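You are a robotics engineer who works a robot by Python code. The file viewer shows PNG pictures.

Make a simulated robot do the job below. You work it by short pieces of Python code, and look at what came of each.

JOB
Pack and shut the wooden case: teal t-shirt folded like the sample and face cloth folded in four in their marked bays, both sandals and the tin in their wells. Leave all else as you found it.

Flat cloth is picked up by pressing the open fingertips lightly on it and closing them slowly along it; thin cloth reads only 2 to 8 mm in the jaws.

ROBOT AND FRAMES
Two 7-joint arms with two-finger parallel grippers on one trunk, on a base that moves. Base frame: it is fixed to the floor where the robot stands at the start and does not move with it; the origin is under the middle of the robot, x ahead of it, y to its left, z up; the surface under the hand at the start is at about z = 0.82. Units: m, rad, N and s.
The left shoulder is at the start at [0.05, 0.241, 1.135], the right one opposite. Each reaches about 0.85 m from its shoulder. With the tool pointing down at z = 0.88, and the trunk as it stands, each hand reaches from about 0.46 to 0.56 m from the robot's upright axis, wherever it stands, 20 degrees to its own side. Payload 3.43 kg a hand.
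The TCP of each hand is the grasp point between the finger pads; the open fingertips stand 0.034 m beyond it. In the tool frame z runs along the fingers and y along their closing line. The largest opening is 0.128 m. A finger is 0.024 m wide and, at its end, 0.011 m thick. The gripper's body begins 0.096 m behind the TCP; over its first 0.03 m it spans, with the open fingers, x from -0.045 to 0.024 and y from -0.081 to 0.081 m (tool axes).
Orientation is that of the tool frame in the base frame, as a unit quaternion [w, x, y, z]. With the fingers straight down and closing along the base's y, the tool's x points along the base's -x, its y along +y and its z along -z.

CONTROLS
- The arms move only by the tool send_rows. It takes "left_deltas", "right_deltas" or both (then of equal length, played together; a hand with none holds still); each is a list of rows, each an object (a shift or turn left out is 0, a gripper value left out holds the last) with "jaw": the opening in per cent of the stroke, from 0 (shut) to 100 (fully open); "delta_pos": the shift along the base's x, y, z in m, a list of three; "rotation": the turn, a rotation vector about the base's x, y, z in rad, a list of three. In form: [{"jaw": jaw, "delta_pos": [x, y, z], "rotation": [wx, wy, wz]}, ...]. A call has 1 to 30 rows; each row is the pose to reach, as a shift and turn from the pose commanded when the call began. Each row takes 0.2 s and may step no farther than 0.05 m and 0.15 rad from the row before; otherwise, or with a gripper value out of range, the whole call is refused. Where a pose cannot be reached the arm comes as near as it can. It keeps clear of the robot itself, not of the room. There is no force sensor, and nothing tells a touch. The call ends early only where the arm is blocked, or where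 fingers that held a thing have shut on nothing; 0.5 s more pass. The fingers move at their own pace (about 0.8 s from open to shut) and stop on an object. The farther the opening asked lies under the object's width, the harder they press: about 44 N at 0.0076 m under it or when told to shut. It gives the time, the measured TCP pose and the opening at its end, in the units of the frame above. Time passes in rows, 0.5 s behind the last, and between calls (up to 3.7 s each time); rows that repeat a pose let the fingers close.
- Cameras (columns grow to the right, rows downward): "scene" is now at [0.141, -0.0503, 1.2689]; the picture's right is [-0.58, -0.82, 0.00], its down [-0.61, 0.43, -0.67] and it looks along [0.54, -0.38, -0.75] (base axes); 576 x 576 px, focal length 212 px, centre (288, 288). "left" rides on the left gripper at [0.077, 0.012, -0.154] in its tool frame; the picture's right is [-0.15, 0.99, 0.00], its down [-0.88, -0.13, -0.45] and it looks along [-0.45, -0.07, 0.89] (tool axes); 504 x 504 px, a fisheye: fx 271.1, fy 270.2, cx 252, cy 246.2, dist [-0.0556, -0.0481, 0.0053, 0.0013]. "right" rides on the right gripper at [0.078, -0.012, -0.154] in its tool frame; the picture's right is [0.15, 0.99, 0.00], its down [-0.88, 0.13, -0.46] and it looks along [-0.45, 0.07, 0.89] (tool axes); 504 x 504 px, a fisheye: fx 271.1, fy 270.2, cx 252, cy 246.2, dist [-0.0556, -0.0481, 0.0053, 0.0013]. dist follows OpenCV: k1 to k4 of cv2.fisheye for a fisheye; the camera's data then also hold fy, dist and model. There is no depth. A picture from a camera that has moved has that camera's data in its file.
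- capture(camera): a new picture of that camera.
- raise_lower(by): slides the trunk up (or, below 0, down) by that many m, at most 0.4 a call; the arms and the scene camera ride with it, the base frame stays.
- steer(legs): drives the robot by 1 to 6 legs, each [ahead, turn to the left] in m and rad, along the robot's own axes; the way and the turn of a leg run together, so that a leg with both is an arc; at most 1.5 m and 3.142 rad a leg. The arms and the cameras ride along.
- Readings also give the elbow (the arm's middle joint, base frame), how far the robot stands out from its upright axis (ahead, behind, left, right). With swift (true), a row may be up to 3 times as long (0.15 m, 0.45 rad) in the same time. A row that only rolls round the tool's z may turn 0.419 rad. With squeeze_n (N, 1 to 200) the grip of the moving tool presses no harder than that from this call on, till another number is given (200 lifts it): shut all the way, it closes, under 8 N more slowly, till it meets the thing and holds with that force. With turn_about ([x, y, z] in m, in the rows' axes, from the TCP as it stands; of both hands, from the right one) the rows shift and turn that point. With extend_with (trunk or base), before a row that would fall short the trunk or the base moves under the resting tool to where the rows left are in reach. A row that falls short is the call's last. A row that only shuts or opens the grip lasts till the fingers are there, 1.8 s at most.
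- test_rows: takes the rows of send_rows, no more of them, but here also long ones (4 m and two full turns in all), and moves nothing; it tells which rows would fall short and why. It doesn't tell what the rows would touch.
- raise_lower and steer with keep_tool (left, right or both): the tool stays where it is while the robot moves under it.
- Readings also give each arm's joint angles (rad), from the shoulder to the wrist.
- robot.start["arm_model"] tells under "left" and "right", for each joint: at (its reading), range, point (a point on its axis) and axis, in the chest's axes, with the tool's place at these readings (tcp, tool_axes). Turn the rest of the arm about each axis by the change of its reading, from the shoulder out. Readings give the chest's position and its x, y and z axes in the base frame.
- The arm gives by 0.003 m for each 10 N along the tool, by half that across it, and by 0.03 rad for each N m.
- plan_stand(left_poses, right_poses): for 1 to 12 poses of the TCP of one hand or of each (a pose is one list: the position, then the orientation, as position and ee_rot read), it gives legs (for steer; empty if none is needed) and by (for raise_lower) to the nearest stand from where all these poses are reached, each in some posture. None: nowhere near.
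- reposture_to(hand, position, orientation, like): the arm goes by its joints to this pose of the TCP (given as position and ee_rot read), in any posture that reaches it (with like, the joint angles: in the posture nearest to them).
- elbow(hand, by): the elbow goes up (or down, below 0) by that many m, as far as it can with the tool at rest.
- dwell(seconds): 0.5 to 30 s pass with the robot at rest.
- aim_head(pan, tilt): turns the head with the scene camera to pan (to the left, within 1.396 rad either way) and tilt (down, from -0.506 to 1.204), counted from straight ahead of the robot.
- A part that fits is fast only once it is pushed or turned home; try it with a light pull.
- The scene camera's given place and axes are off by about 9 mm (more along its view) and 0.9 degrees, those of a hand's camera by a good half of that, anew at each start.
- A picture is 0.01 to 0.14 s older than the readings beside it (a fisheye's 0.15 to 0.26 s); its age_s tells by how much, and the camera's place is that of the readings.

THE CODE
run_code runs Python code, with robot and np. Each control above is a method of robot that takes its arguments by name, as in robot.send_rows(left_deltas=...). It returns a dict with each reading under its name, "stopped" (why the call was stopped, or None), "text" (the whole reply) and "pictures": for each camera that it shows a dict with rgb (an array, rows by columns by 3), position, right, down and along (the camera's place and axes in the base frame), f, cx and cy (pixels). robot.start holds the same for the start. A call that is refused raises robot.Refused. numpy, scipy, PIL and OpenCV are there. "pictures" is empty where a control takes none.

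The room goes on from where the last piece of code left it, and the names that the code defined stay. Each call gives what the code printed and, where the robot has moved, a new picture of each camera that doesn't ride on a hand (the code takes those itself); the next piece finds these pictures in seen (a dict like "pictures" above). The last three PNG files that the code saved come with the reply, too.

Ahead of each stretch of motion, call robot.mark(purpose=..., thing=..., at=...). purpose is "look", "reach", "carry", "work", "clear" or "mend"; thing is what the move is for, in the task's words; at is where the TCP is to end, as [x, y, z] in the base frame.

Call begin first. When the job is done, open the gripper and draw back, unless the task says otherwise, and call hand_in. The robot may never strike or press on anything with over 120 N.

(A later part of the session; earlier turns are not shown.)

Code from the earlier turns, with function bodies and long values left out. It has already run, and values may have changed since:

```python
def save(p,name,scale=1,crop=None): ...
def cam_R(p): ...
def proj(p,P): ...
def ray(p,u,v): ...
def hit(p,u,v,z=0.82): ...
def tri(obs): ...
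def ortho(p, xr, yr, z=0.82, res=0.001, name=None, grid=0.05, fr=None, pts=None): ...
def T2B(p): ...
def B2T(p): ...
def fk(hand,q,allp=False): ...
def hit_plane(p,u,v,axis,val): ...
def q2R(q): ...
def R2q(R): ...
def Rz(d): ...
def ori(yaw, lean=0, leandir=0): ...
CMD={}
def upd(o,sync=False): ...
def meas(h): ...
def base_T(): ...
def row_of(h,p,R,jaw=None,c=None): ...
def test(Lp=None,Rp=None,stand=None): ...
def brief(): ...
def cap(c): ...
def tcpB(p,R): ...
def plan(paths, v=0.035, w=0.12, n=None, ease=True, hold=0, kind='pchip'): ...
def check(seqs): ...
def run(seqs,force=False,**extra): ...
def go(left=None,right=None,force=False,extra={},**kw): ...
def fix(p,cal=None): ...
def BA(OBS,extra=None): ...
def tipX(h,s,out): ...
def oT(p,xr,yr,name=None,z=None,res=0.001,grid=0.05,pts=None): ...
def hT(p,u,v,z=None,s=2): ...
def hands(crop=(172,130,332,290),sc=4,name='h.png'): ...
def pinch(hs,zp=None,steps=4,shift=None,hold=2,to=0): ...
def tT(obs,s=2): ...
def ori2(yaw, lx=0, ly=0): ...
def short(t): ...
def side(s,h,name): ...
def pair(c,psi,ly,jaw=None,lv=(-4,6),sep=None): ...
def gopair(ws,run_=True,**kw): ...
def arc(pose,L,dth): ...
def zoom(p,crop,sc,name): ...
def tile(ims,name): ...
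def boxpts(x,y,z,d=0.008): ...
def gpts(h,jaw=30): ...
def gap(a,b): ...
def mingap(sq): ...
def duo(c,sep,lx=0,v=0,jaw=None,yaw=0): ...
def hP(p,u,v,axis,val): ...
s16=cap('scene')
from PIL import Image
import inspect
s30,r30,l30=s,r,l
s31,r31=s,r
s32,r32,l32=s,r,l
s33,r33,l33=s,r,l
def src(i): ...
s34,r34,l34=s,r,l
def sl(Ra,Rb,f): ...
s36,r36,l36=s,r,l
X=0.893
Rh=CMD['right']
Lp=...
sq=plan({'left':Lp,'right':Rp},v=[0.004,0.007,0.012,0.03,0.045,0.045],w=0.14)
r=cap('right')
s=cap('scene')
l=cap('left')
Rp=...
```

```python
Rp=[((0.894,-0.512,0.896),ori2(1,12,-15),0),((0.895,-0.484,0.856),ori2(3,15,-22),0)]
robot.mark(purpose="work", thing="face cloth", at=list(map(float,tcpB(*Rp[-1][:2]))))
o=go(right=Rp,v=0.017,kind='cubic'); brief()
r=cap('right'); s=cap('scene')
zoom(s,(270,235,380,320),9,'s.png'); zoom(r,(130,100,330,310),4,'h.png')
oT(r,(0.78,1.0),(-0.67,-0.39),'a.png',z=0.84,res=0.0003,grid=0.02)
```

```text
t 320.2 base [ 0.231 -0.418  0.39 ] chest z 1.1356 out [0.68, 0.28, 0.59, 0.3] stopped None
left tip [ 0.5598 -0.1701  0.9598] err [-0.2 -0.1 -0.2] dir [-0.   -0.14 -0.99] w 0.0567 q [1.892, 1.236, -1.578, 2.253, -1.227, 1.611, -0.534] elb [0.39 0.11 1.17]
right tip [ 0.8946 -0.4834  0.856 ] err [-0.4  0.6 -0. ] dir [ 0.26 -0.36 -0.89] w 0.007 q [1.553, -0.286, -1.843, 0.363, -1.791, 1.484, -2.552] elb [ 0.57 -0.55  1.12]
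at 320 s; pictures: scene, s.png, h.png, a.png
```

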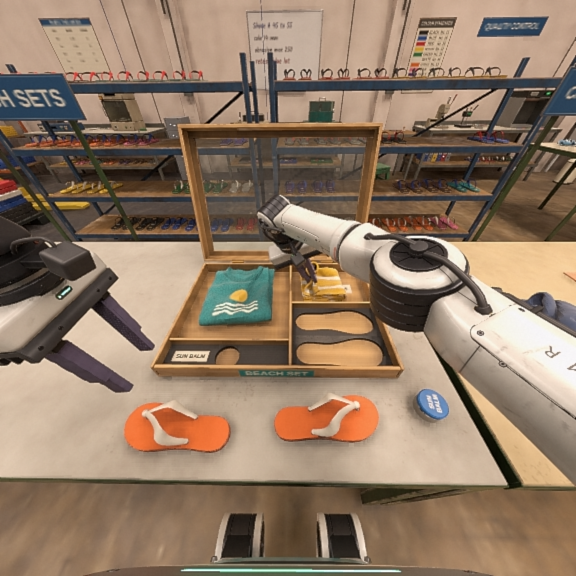

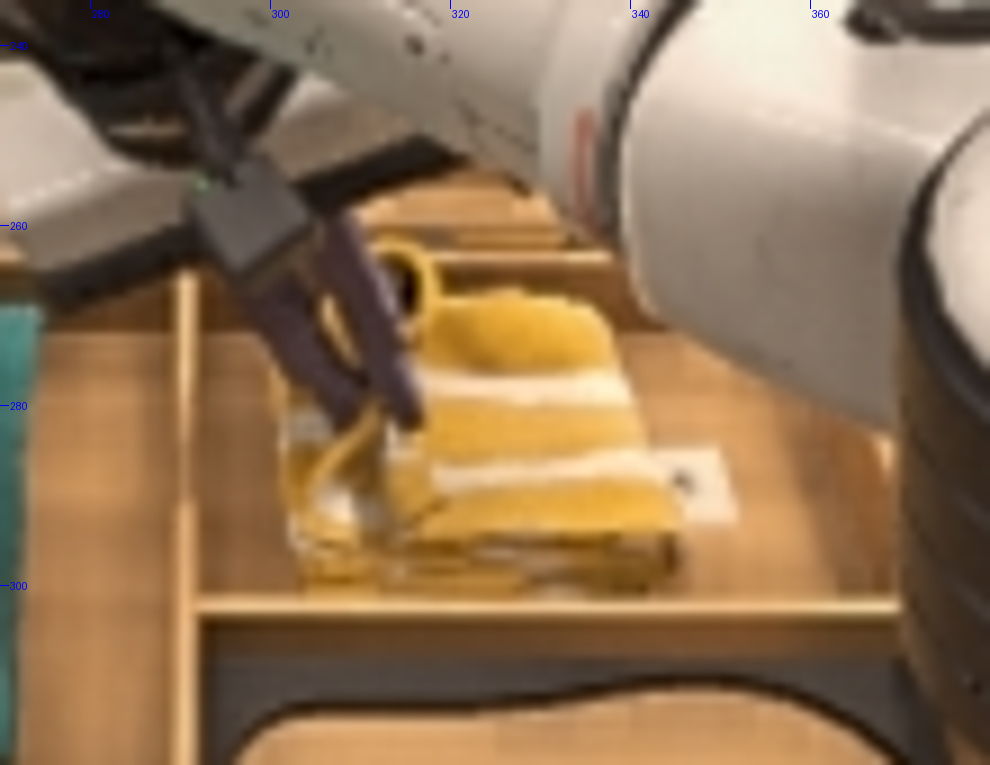

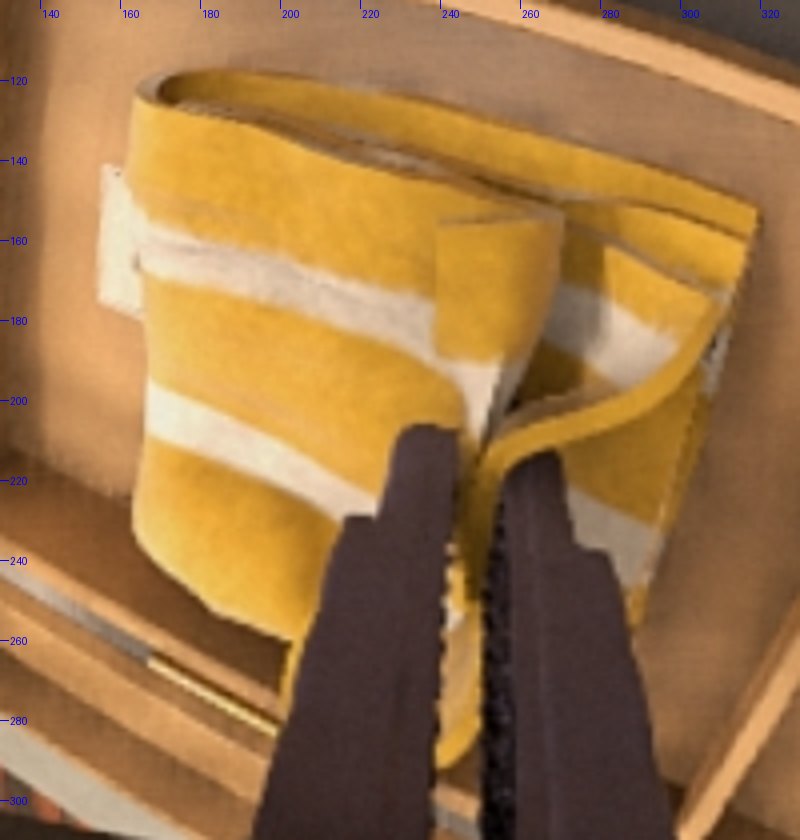

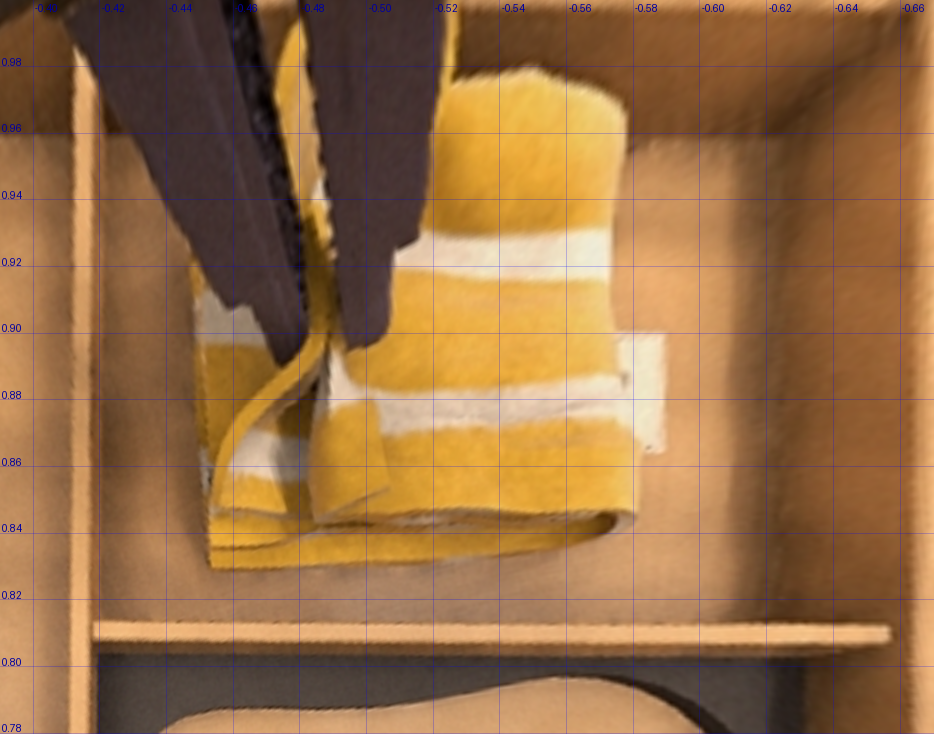

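```python
Rp=[((0.893,-0.482,0.856),ori2(3,14,-20),0),((0.892,-0.476,0.855),ori2(3,13,-16),17),((0.892,-0.458,0.852),ori2(3,12,-8),17),((0.892,-0.443,0.853),ori2(3,12,-4),17),((0.888,-0.445,0.875),ori2(3,12,-4),17),((0.885,-0.49,0.915),ori2(0,11,-2),25)]
robot.mark(purpose="clear", thing="face cloth", at=list(map(float,tcpB(*Rp[-1][:2]))))
o=go(right=Rp,v=[0.004,0.003,0.008,0.008,0.014,0.022]); brief()
r=cap('right'); s=cap('scene')
zoom(s,(270,235,380,320),9,'s.png'); zoom(r,(150,90,370,290),4,'h.png')
oT(r,(0.78,1.0),(-0.67,-0.39),'a.png',z=0.84,res=0.0003,grid=0.02)
```

```text
t 323.3 base [ 0.231 -0.418  0.39 ] chest z 1.1356 out [0.67, 0.28, 0.59, 0.31] stopped None
left tip [ 0.5597 -0.1701  0.9599] err [-0.3 -0.1 -0.1] dir [-0.   -0.14 -0.99] w 0.0567 q [1.892, 1.237, -1.578, 2.253, -1.227, 1.611, -0.534] elb [0.39 0.11 1.17]
right tip [ 0.8852 -0.4898  0.915 ] err [0.2 0.2 0. ] dir [ 0.19 -0.04 -0.98] w 0.0304 q [1.676, 0.07, -1.637, 0.763, -1.607, 1.485, -2.447] elb [ 0.59 -0.66  1.17]
at 323 s; pictures: scene, s.png, h.png, a.png
```

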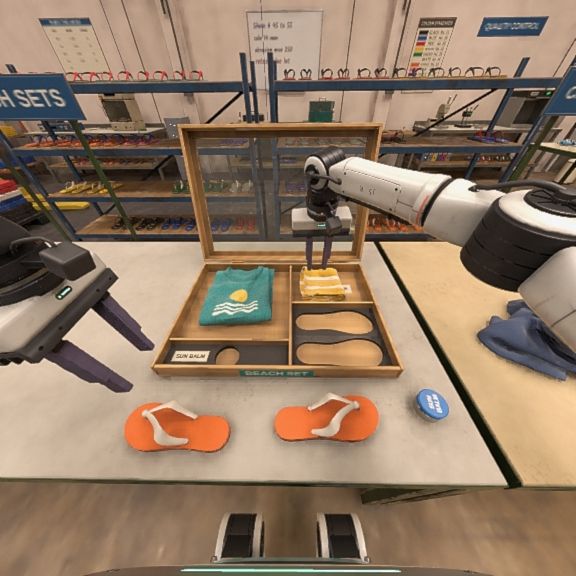

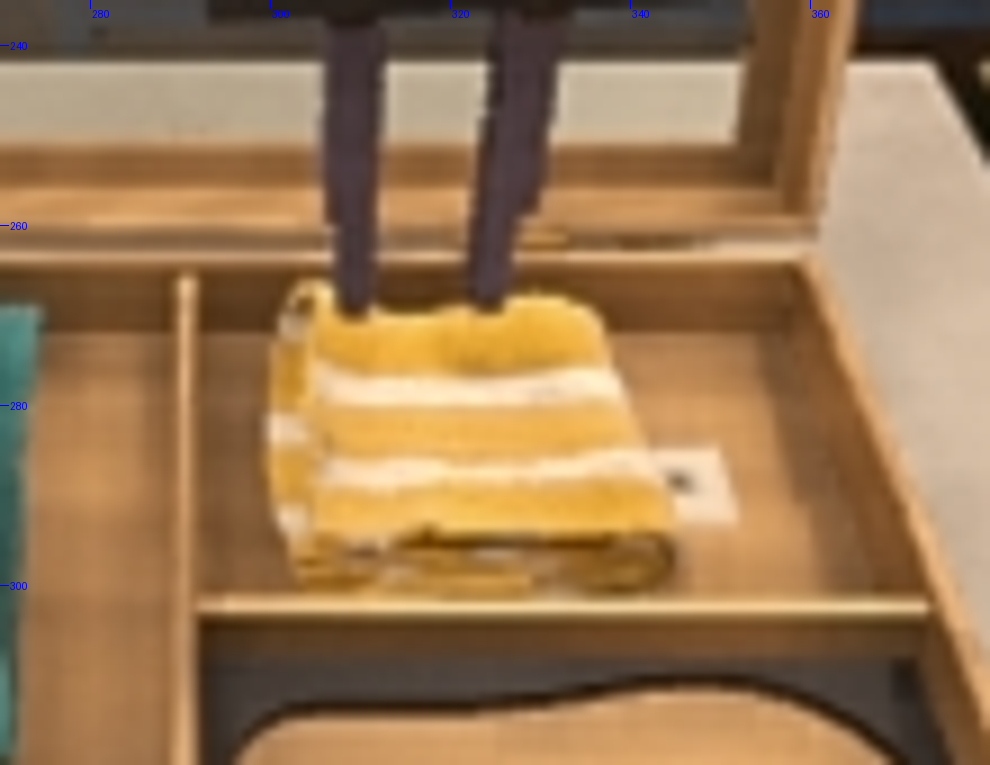

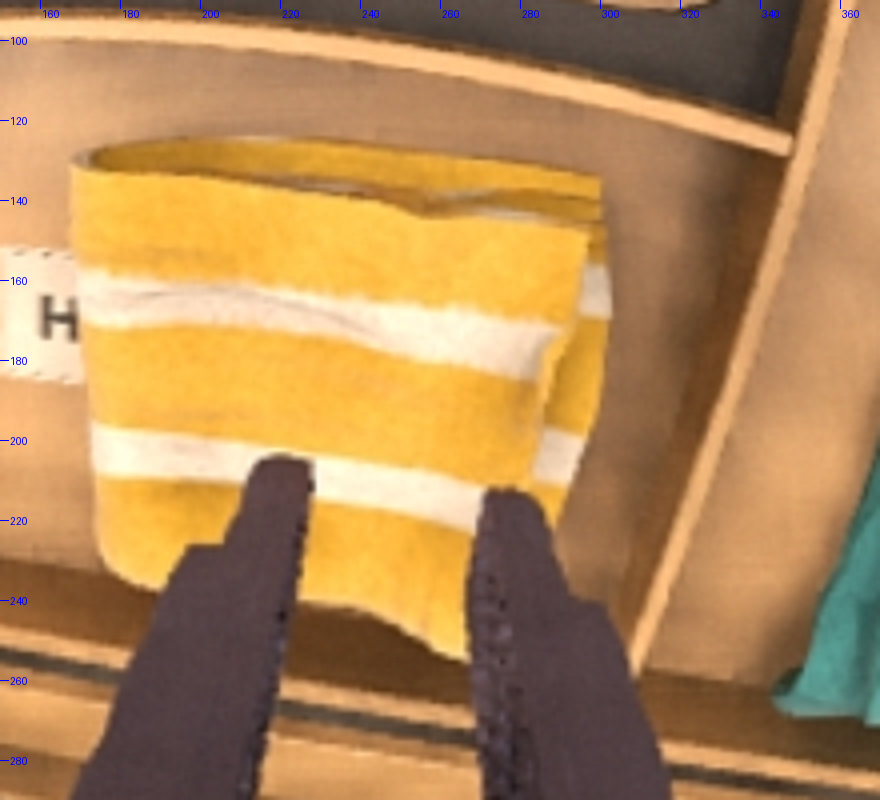

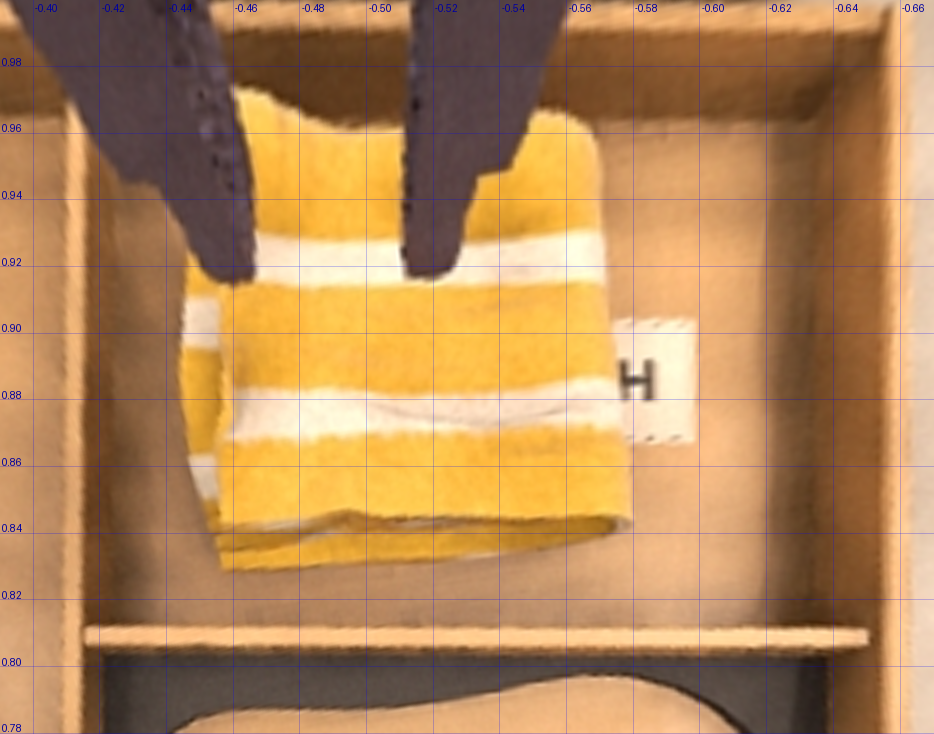

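```python
s38,r38=s,r
ims=[]
for z in(0.84,0.85,0.86):
    oT(s,(0.80,1.0),(-0.61,-0.42),'t.png',res=0.0004,z=z,grid=0.02); ims.append(Image.open('t.png').copy())
tile(ims,'o1.png'); ims=[]
for z in(0.84,0.85,0.86):
    oT(r,(0.80,1.0),(-0.61,-0.42),'t.png',res=0.0004,z=z,grid=0.02); ims.append(Image.open('t.png').copy())
tile(ims,'o2.png')
for n,a,b in [('near fold top',(344.5,294),(168.5,132)),('stripe1 fold',(342.5,286.5),(170,164)),('stripe2 fold',(338.5,277.5),(173,202)),('stripe1 end',(305.5,287.5),(286,177)),('top corner',(304,294),(297,148)),('bottom corner',(303,300),(300,133))]:
    print(n,tT([(s,*a),(r,*b)],s=1))
```

```text
near fold top (array([ 0.8435, -0.5749,  0.845 ]), [(0.7, -0.2), (2.0, -0.0)])
stripe1 fold (array([ 0.8777, -0.574 ,  0.8432]), [(0.1, -0.0), (0.3, 0.0)])
stripe2 fold (array([ 0.9208, -0.5693,  0.8434]), [(0.2, -0.0), (0.6, 0.0)])
stripe1 end (array([ 0.8728, -0.4609,  0.8438]), [(-0.0, -0.0), (-0.0, -0.0)])
top corner (array([ 0.8419, -0.4562,  0.8454]), [(0.4, 0.2), (1.3, 0.8)])
bottom corner (array([ 0.83  , -0.454 ,  0.8323]), [(0.7, 0.2), (2.0, 1.1)])
at 323 s; pictures: o1.png, t.png, o2.png
```

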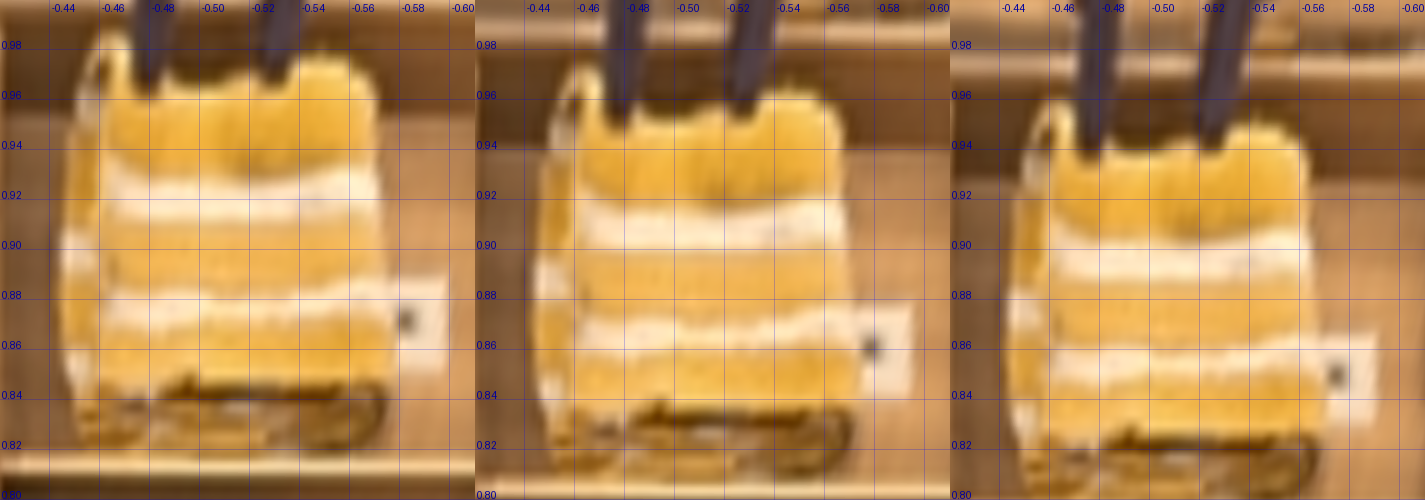

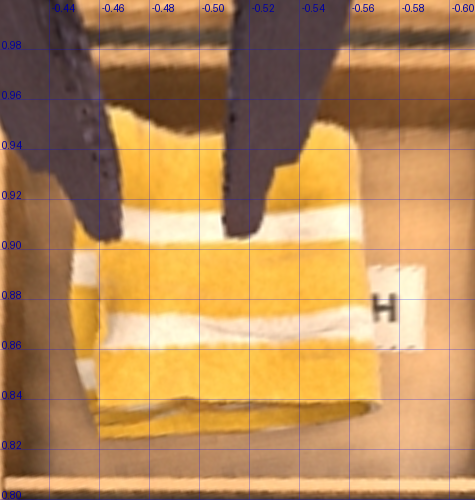

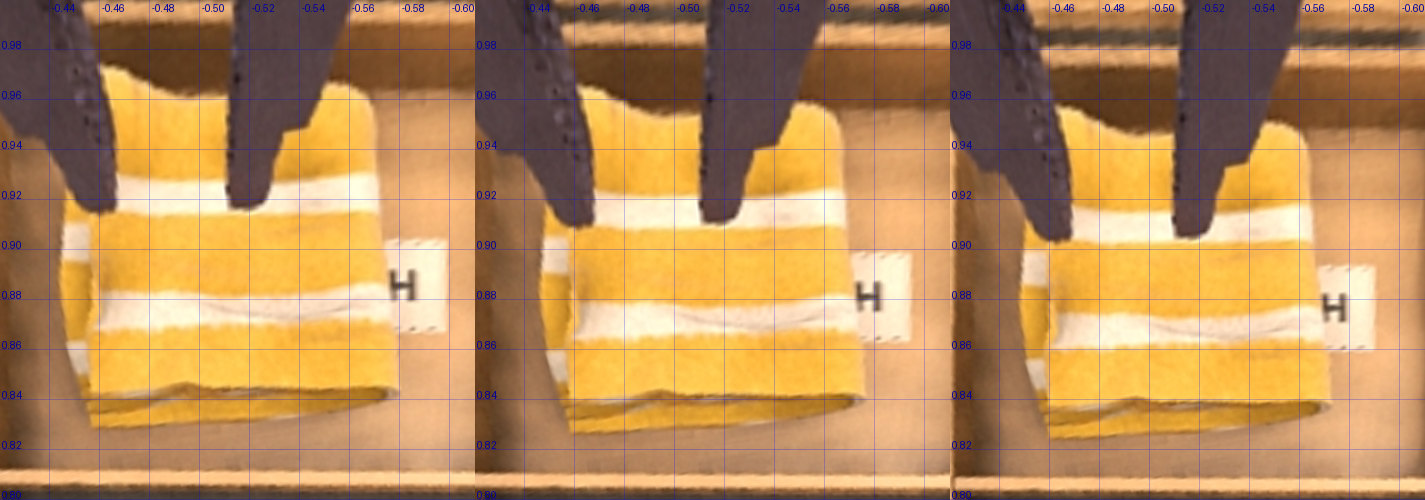

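```python
l=cap('left'); l38=l
save(l,'l.png',2)
zoom(s38,(115,385,245,465),8,'s1.png'); zoom(s38,(265,375,465,455),6,'s2.png')
```

```text
at 323 s; pictures: l.png, s1.png, s2.png
```

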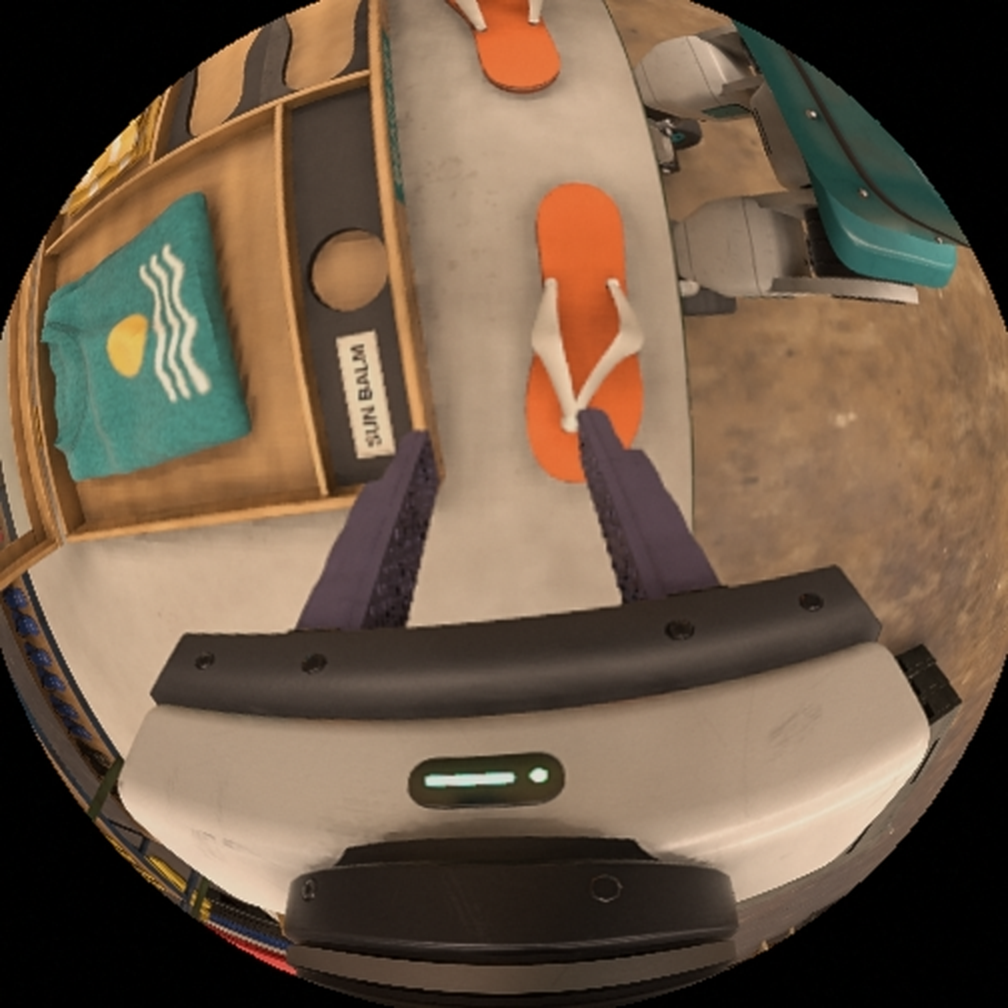

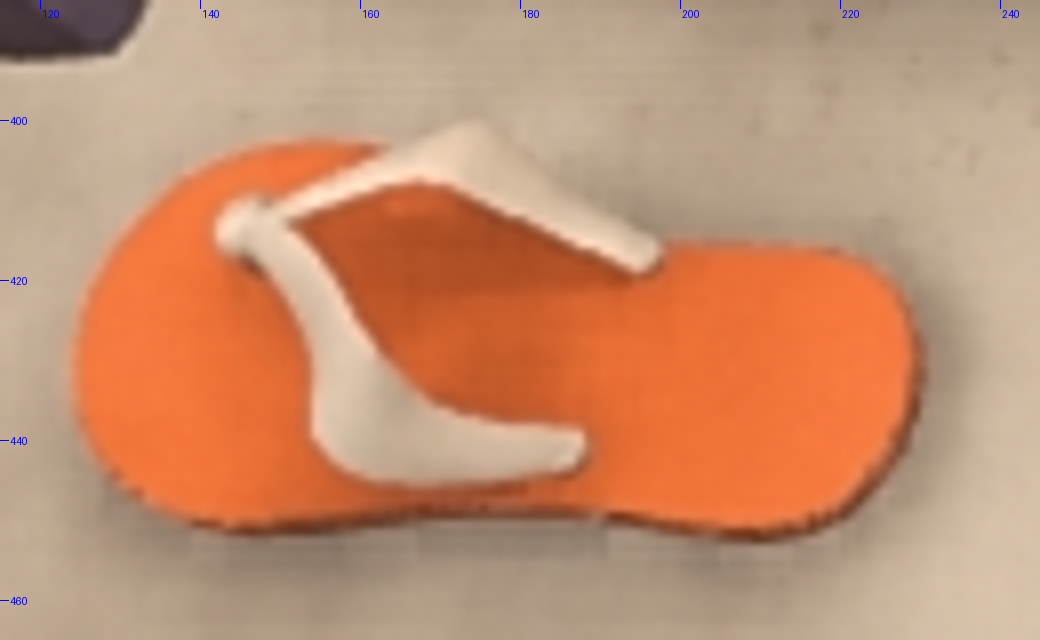

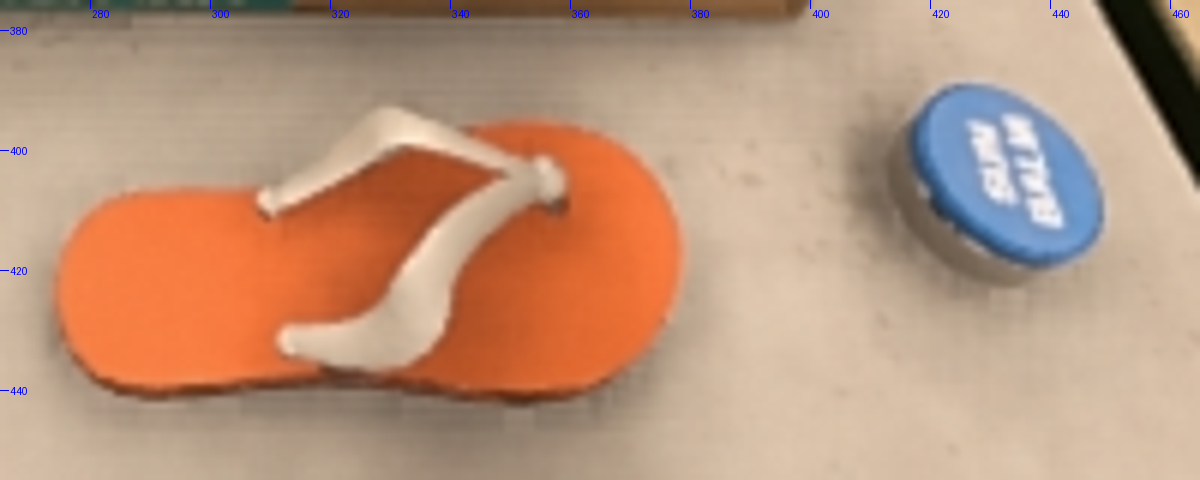

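```python
zoom(l38,(245,80,345,250),6,'a.png'); zoom(l33,(265,115,375,255),7,'b.png'); zoom(s33,(140,375,260,445),8,'c.png')
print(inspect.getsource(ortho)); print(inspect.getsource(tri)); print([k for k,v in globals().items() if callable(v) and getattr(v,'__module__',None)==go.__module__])
```

```text
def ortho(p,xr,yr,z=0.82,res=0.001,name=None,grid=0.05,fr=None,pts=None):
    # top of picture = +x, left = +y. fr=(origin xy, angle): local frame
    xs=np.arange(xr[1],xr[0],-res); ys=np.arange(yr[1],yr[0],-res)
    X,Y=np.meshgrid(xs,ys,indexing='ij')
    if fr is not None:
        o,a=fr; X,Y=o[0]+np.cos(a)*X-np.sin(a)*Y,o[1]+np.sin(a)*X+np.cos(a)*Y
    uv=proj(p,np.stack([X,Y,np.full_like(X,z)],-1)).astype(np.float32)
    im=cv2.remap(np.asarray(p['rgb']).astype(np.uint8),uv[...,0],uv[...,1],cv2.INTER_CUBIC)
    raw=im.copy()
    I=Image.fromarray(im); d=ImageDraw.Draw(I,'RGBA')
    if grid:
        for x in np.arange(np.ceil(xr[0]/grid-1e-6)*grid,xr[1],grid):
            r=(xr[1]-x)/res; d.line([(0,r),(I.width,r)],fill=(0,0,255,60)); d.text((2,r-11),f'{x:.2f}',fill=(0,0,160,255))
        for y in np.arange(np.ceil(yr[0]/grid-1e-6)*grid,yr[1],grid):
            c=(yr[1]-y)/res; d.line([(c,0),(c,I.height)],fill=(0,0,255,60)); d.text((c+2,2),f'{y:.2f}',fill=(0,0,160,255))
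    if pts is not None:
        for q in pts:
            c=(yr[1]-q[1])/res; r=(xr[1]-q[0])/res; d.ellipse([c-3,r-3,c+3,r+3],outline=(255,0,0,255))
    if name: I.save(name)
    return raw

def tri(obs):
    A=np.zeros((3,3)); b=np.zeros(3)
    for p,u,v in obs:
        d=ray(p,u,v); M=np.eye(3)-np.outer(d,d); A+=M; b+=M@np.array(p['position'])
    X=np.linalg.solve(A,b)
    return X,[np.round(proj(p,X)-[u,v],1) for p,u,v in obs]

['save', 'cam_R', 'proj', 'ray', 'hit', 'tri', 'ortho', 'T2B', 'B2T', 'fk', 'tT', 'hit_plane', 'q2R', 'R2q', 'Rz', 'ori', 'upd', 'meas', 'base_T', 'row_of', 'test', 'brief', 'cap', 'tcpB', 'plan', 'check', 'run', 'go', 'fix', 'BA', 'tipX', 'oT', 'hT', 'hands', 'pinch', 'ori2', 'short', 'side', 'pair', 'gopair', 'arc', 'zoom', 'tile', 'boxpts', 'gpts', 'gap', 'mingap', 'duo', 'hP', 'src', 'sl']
at 323 s; pictures: a.png, b.png, c.png
```

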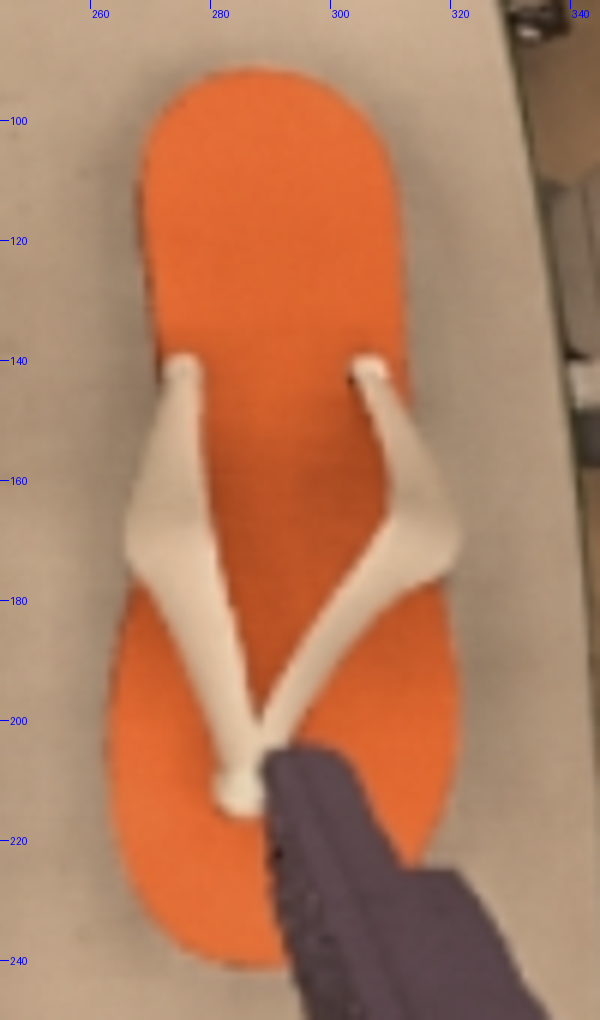

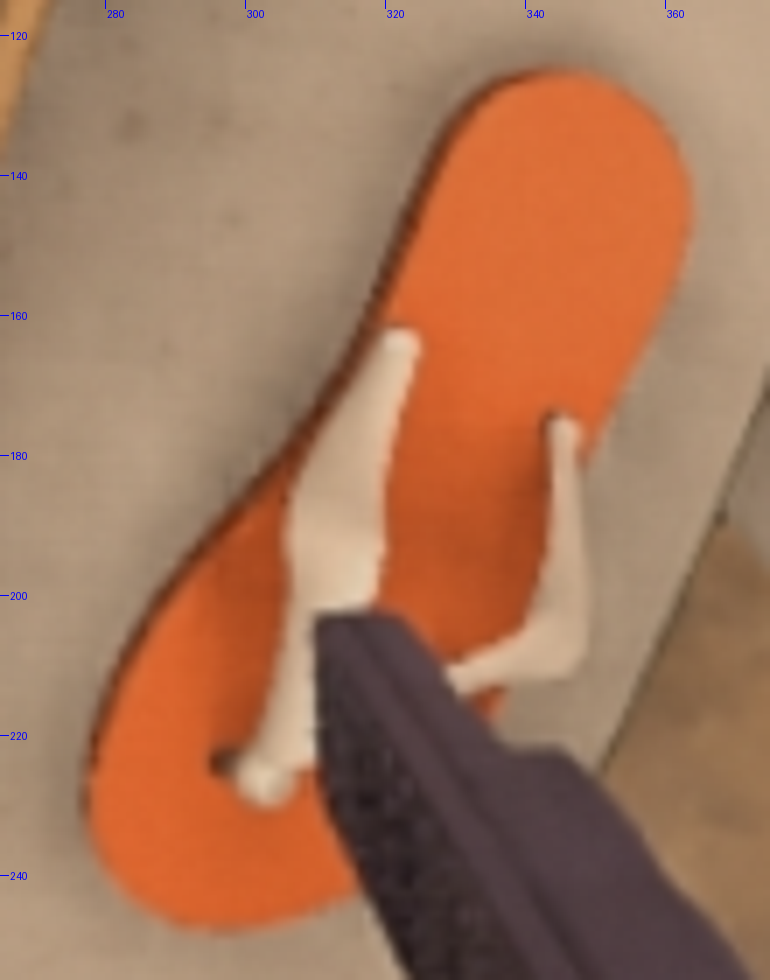

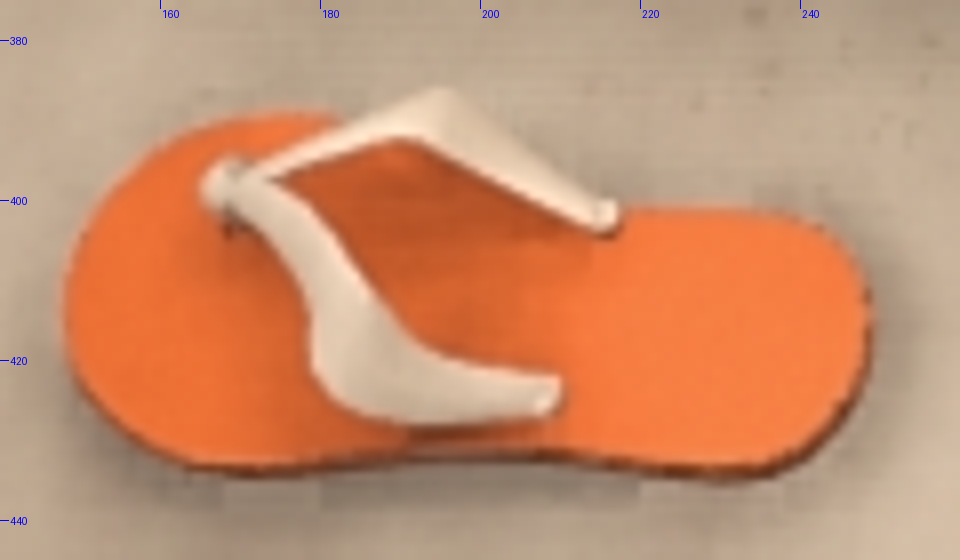

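```python
for n,a,b,c,d in [('knob',(285,211.5),(302.5,226.5),(168.3,398.3),(145.3,413)),('far end',(275.3,141.5),(322,164),(215,402),(195,416.5)),('near end',(306.3,141.3),(345.5,176.5),(208,424.5),(186,441)),
   ('far apex inner',(279,167),(319.5,192),(190.5,392),(169,407.5)),('far apex outer',(266,168),(305.5,191),(195,386),(174,400.5)),('near apex inner',(310,166),(340,204),(190,417),(165,433)),('near apex outer',(322,171),(348,210),(182,425),(157,443))]:
    print(n,tT([(l38,*a),(l33,*b),(s33,*c),(s38,*d)],s=1))
def orange(im):
    im=im.astype(float); return (im[...,0]-im[...,2])/(im[...,0]+1)
def best_z(ps,xr,yr,zs,fn):
    for z in zs:
        M=[fn(oT(p,xr,yr,None,z=z,res=0.0005,grid=0)) for p in ps]
        M=np.array(M); print(round(z,3),np.round(np.mean(np.std(M,axis=0)),4),end=' | ')
    print()
top=lambda im:((orange(im)>0.55)&(im[...,0]>165)).astype(float)
best_z([l38,l33,s33,s38,r34],(0.46,0.54),(-0.33,-0.26),np.arange(0.826,0.846,0.002),top)
best_z([l34,s33,s38,r34,l36,r36],(0.47,0.56),(-0.44,-0.37),np.arange(0.826,0.846,0.002),top)
dark=lambda im:(im[...,0]<115).astype(float)
best_z([r33,r38,r32,r34,s33,s38,r31],(0.70,0.795),(-0.62,-0.43),np.arange(0.83,0.85,0.002),dark)
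```

```text
knob (array([ 0.5246, -0.1542,  0.8533]), [(1.1, 0.8), (-0.1, -0.7), (0.1, -0.4), (0.2, -0.1)])
far end (array([ 0.525 , -0.2388,  0.8351]), [(0.4, 0.5), (0.2, 0.4), (0.4, -0.3), (0.3, -0.1)])
near end (array([ 0.4872, -0.2355,  0.8342]), [(0.3, 0.6), (0.2, -0.1), (0.2, -0.4), (0.2, 0.0)])
far apex inner (array([ 0.527 , -0.2072,  0.8779]), [(1.5, 1.8), (0.6, 2.1), (2.2, -0.6), (0.9, -0.8)])
far apex outer (array([ 0.5413, -0.2055,  0.8687]), [(0.9, 3.5), (1.6, -1.5), (0.9, -0.4), (0.3, -0.5)])
near apex inner (array([ 0.4917, -0.2053,  0.8588]), [(0.0, 0.7), (0.3, -3.6), (-1.9, -0.3), (-0.7, 0.9)])
near apex outer (array([ 0.4783, -0.1993,  0.8612]), [(0.3, -0.0), (-0.3, -1.6), (-0.7, 0.0), (-0.6, 0.2)])
0.826 0.0349 | 0.828 0.0336 | 0.83 0.0394 | 0.832 0.0484 | 0.834 0.0577 | 0.836 0.068 | 0.838 0.078 | 0.84 0.0886 | 0.842 0.0993 | 0.844 0.1099 | 0.846 0.1207 | 
0.826 0.0523 | 0.828 0.049 | 0.83 0.05 | 0.832 0.0538 | 0.834 0.0611 | 0.836 0.0713 | 0.838 0.0828 | 0.84 0.0951 | 0.842 0.1084 | 0.844 0.1224 | 0.846 0.1367 | 
0.83 0.23 | 0.832 0.2433 | 0.834 0.256 | 0.836 0.2689 | 0.838 0.2819 | 0.84 0.2936 | 0.842 0.3048 | 0.844 0.3153 | 0.846 0.3253 | 0.848 0.335 | 0.85 0.3444 |
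at 323 s; pictures: none, as the robot has not moved
```

```python
def orth(p,xr,yr,z,res=0.0004,pts=None,grid=0.02):
    oT(p,xr,yr,'t.png',z=z,res=res,grid=grid,pts=pts); return Image.open('t.png').copy()
xr,yr=(0.60,0.82),(-0.66,-0.40)
tile([orth(p,xr,yr,0.836) for p in (r34,l34)],'a.png')
tile([orth(p,xr,yr,0.836) for p in (r30,s38)],'b.png')
tile([orth(p,xr,yr,0.836) for p in (r32,r36)],'c.png')
import os; os.remove('t.png')
```

```text
at 323 s; pictures: a.png, b.png, c.png
```

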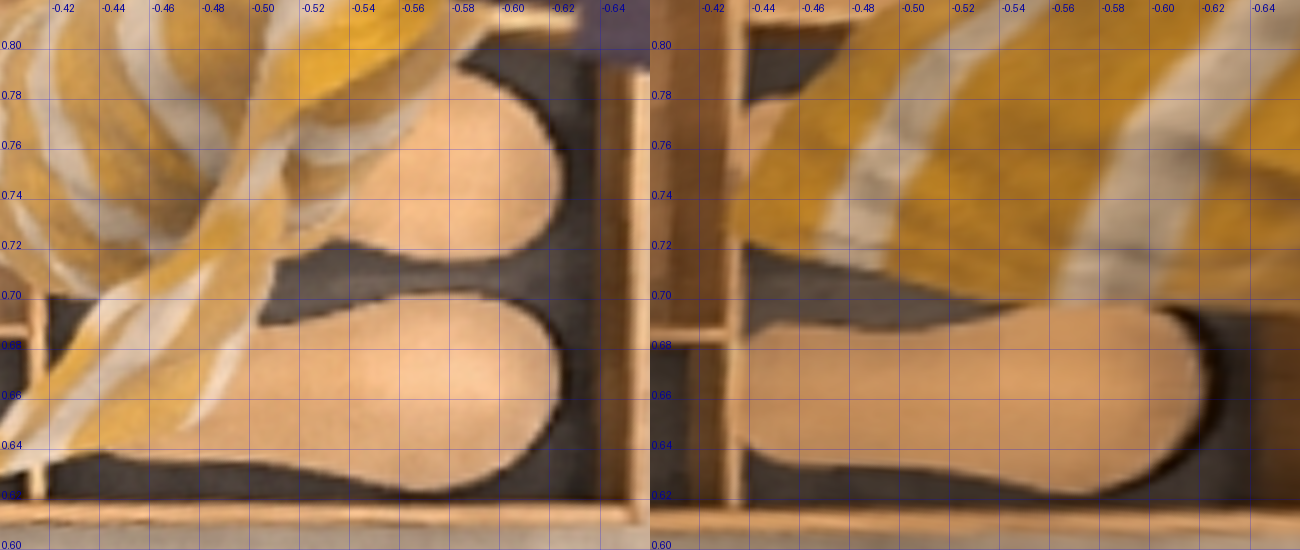

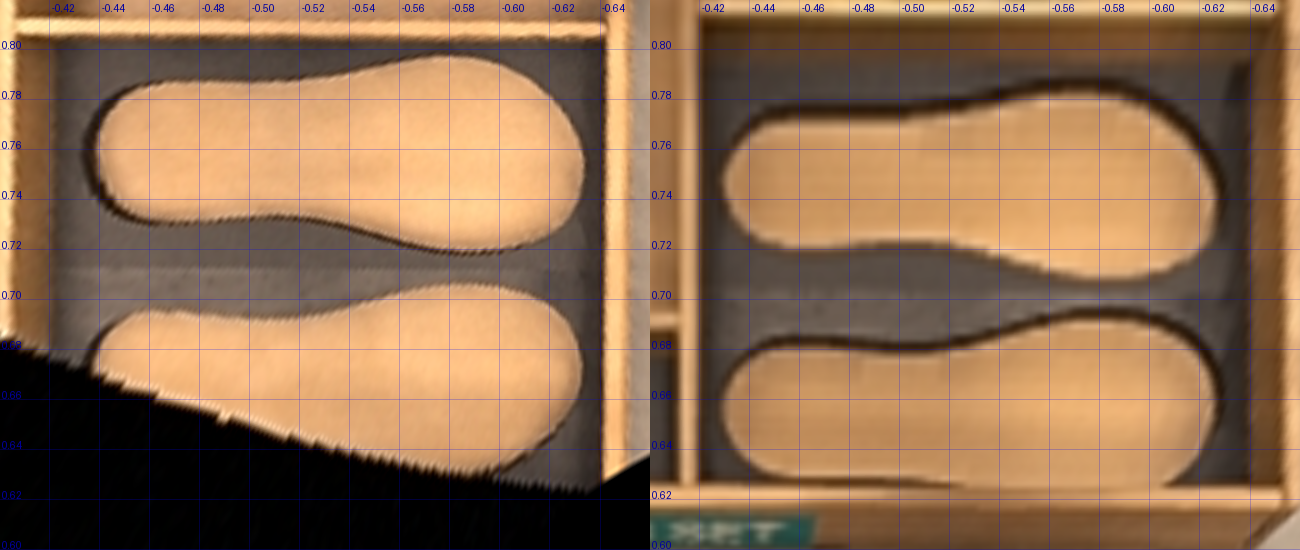

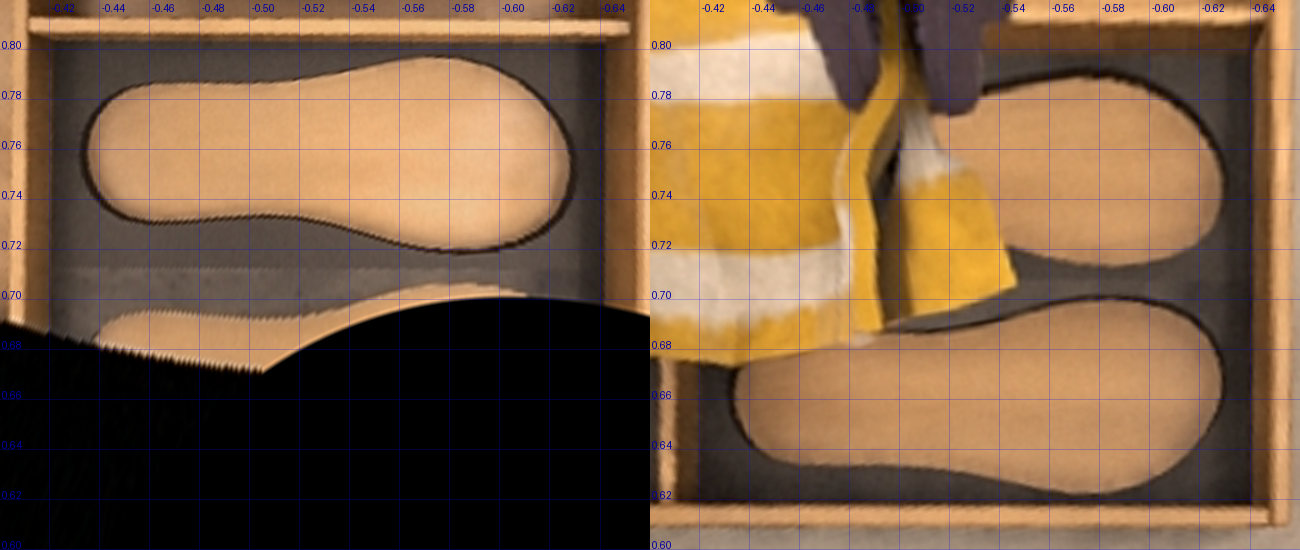

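```python
for n,a,b,c,d in [('far apex',(272.5,167),(312.5,191),(194,389),(172.5,404)),('near apex',(316,168),(344.5,206),(185,421),(160,438))]:
    print(n,tT([(l38,*a),(l33,*b),(s33,*c),(s38,*d)],s=1))
xr,yr=(0.45,0.57),(-0.33,-0.09)
tile([orth(l38,xr,yr,0.83,res=0.0003),orth(l33,xr,yr,0.83,res=0.0003)],'a.png')
tile([orth(l38,xr,yr,0.865,res=0.0003),orth(l33,xr,yr,0.865,res=0.0003)],'b.png')
tile([orth(s38,xr,yr,0.865,res=0.0003),orth(s16,xr,yr,0.865,res=0.0003)],'c.png'); os.remove('t.png')
```

```text
far apex (array([ 0.5342, -0.2072,  0.872 ]), [(0.9, 2.3), (1.0, -0.2), (1.0, -0.3), (0.5, -0.5)])
near apex (array([ 0.4849, -0.2025,  0.8617]), [(0.6, 0.7), (0.1, -1.3), (-0.5, -0.4), (0.1, 0.3)])
at 323 s; pictures: a.png, b.png, c.png
```

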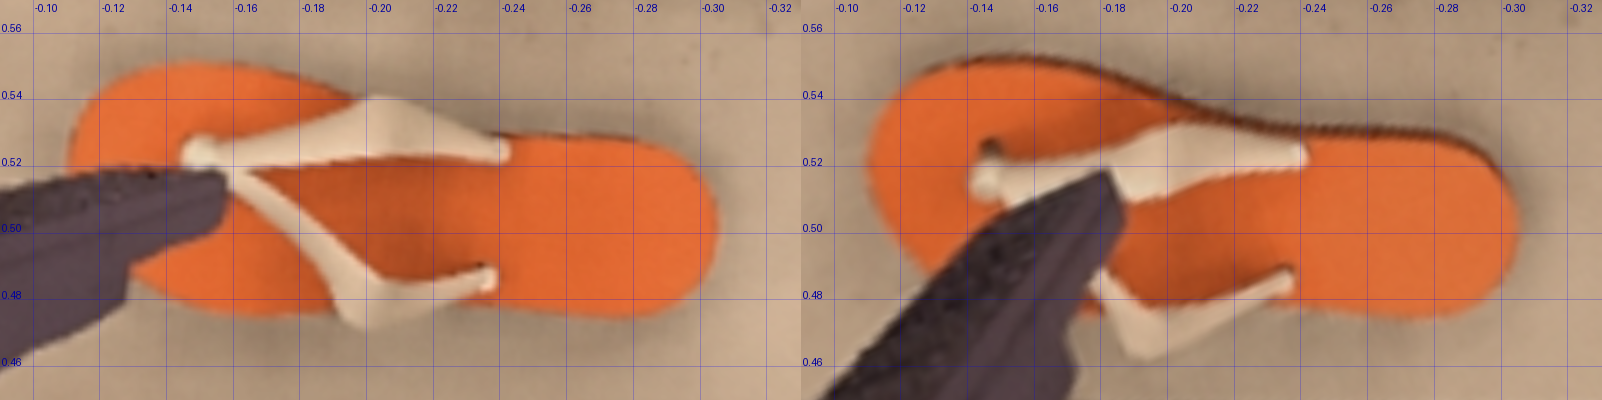

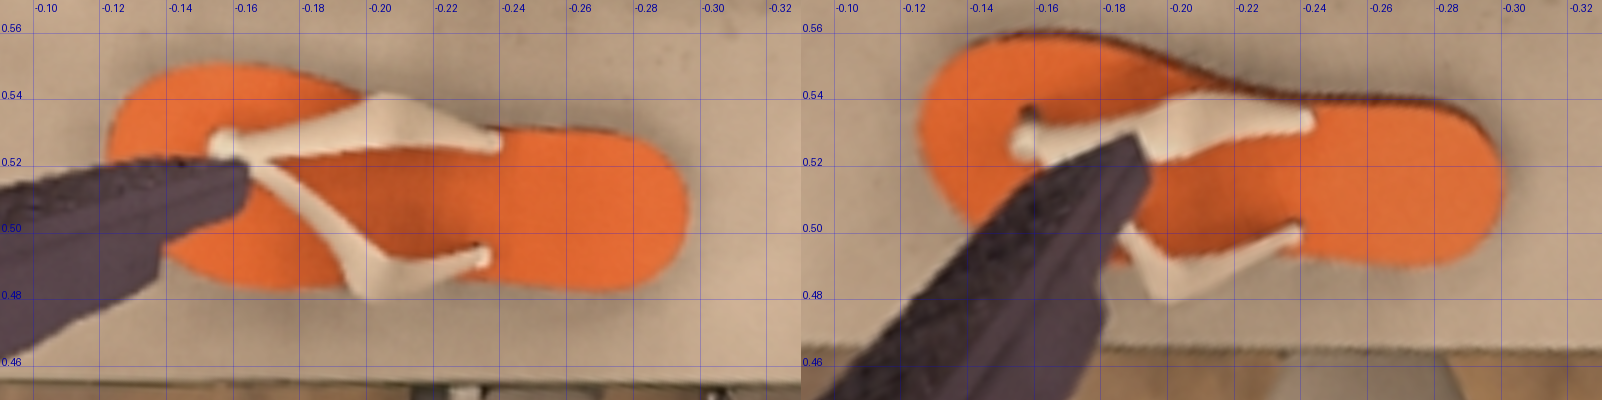

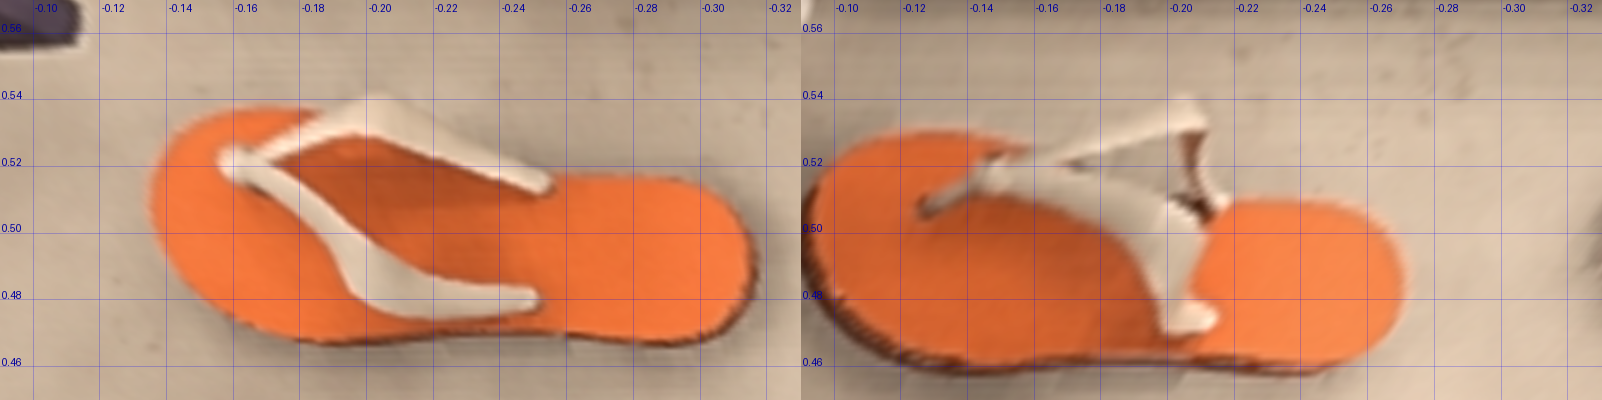

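```python
xr,yr=(0.46,0.58),(-0.60,-0.36)
tile([orth(s38,xr,yr,0.83,res=0.0003),orth(r34,xr,yr,0.83,res=0.0003)],'a.png')
tile([orth(s38,xr,yr,0.865,res=0.0003),orth(r34,xr,yr,0.865,res=0.0003)],'b.png')
tile([orth(l34,xr,yr,0.865,res=0.0003),orth(r36,xr,yr,0.865,res=0.0003)],'c.png'); os.remove('t.png')
Rr_=ori2(-86,0,0)
print(short(test(None,[((0.75,-0.49,0.96),ori2(-40,6,0)),((0.525,-0.483,0.92),Rr_),((0.525,-0.483,0.852),Rr_),((0.53,-0.49,0.92),Rr_),((0.663,-0.53,0.92),ori2(-90,0,0)),((0.663,-0.53,0.858),ori2(-90,0,0))])['text']))
for ly in (0,-8,-15,8):
  Rl_=ori2(85.6,0,ly); M=Rz(184.4)
  print(ly,short(test([((0.511,-0.2025,0.90),Rl_),((0.511,-0.2025,0.85),Rl_),((0.52,-0.21,0.93),Rl_),((0.62,-0.33,0.96),Rz(92)@Rl_),((0.757,-0.53,0.92),M@Rl_),((0.757,-0.53,0.857),M@Rl_)],None)['text'])[:300])
```

```text
OK
0 left hand would fall short: row 5, 6 (row 5: the arm would meet the other arm; short by 0.062 m and 1.187 rad; no clear posture reaches the last pose from here; it does with the base 0.1 m ahead and 0.0 to the left; it does with the tool turned by [-0.087, -0.244, 0.0] rad about the base axes; with 
-8 left hand would fall short: row 5, 6 (row 5: the arm would meet the other arm; short by 0.084 m and 1.571 rad; no clear posture reaches the last pose from here; it does with the base 0.2 m ahead and 0.0 to the left; it does with the tool turned by [-0.175, -0.489, -0.07] rad about the base axes; wit
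-15 left hand would fall short: row 5, 6 (row 5: the arm would meet the other arm; short by 0.097 m and 1.763 rad; no clear posture reaches the last pose from here; it does with the tool turned by [-0.471, -0.209, -0.087] rad about the base axes; with extend_with the robot looks for a place from which t
8 left hand would fall short: row 5, 6 (row 5: the arm would meet the other arm; short by 0.035 m and 0.227 rad; no clear posture reaches the last pose from here; it does with the base 0.1 m ahead and 0.0 to the left; it does with the tool turned by [-0.087, -0.244, 0.035] rad about the base axes; wit
at 323 s; pictures: scene, a.png, b.png, c.png
```

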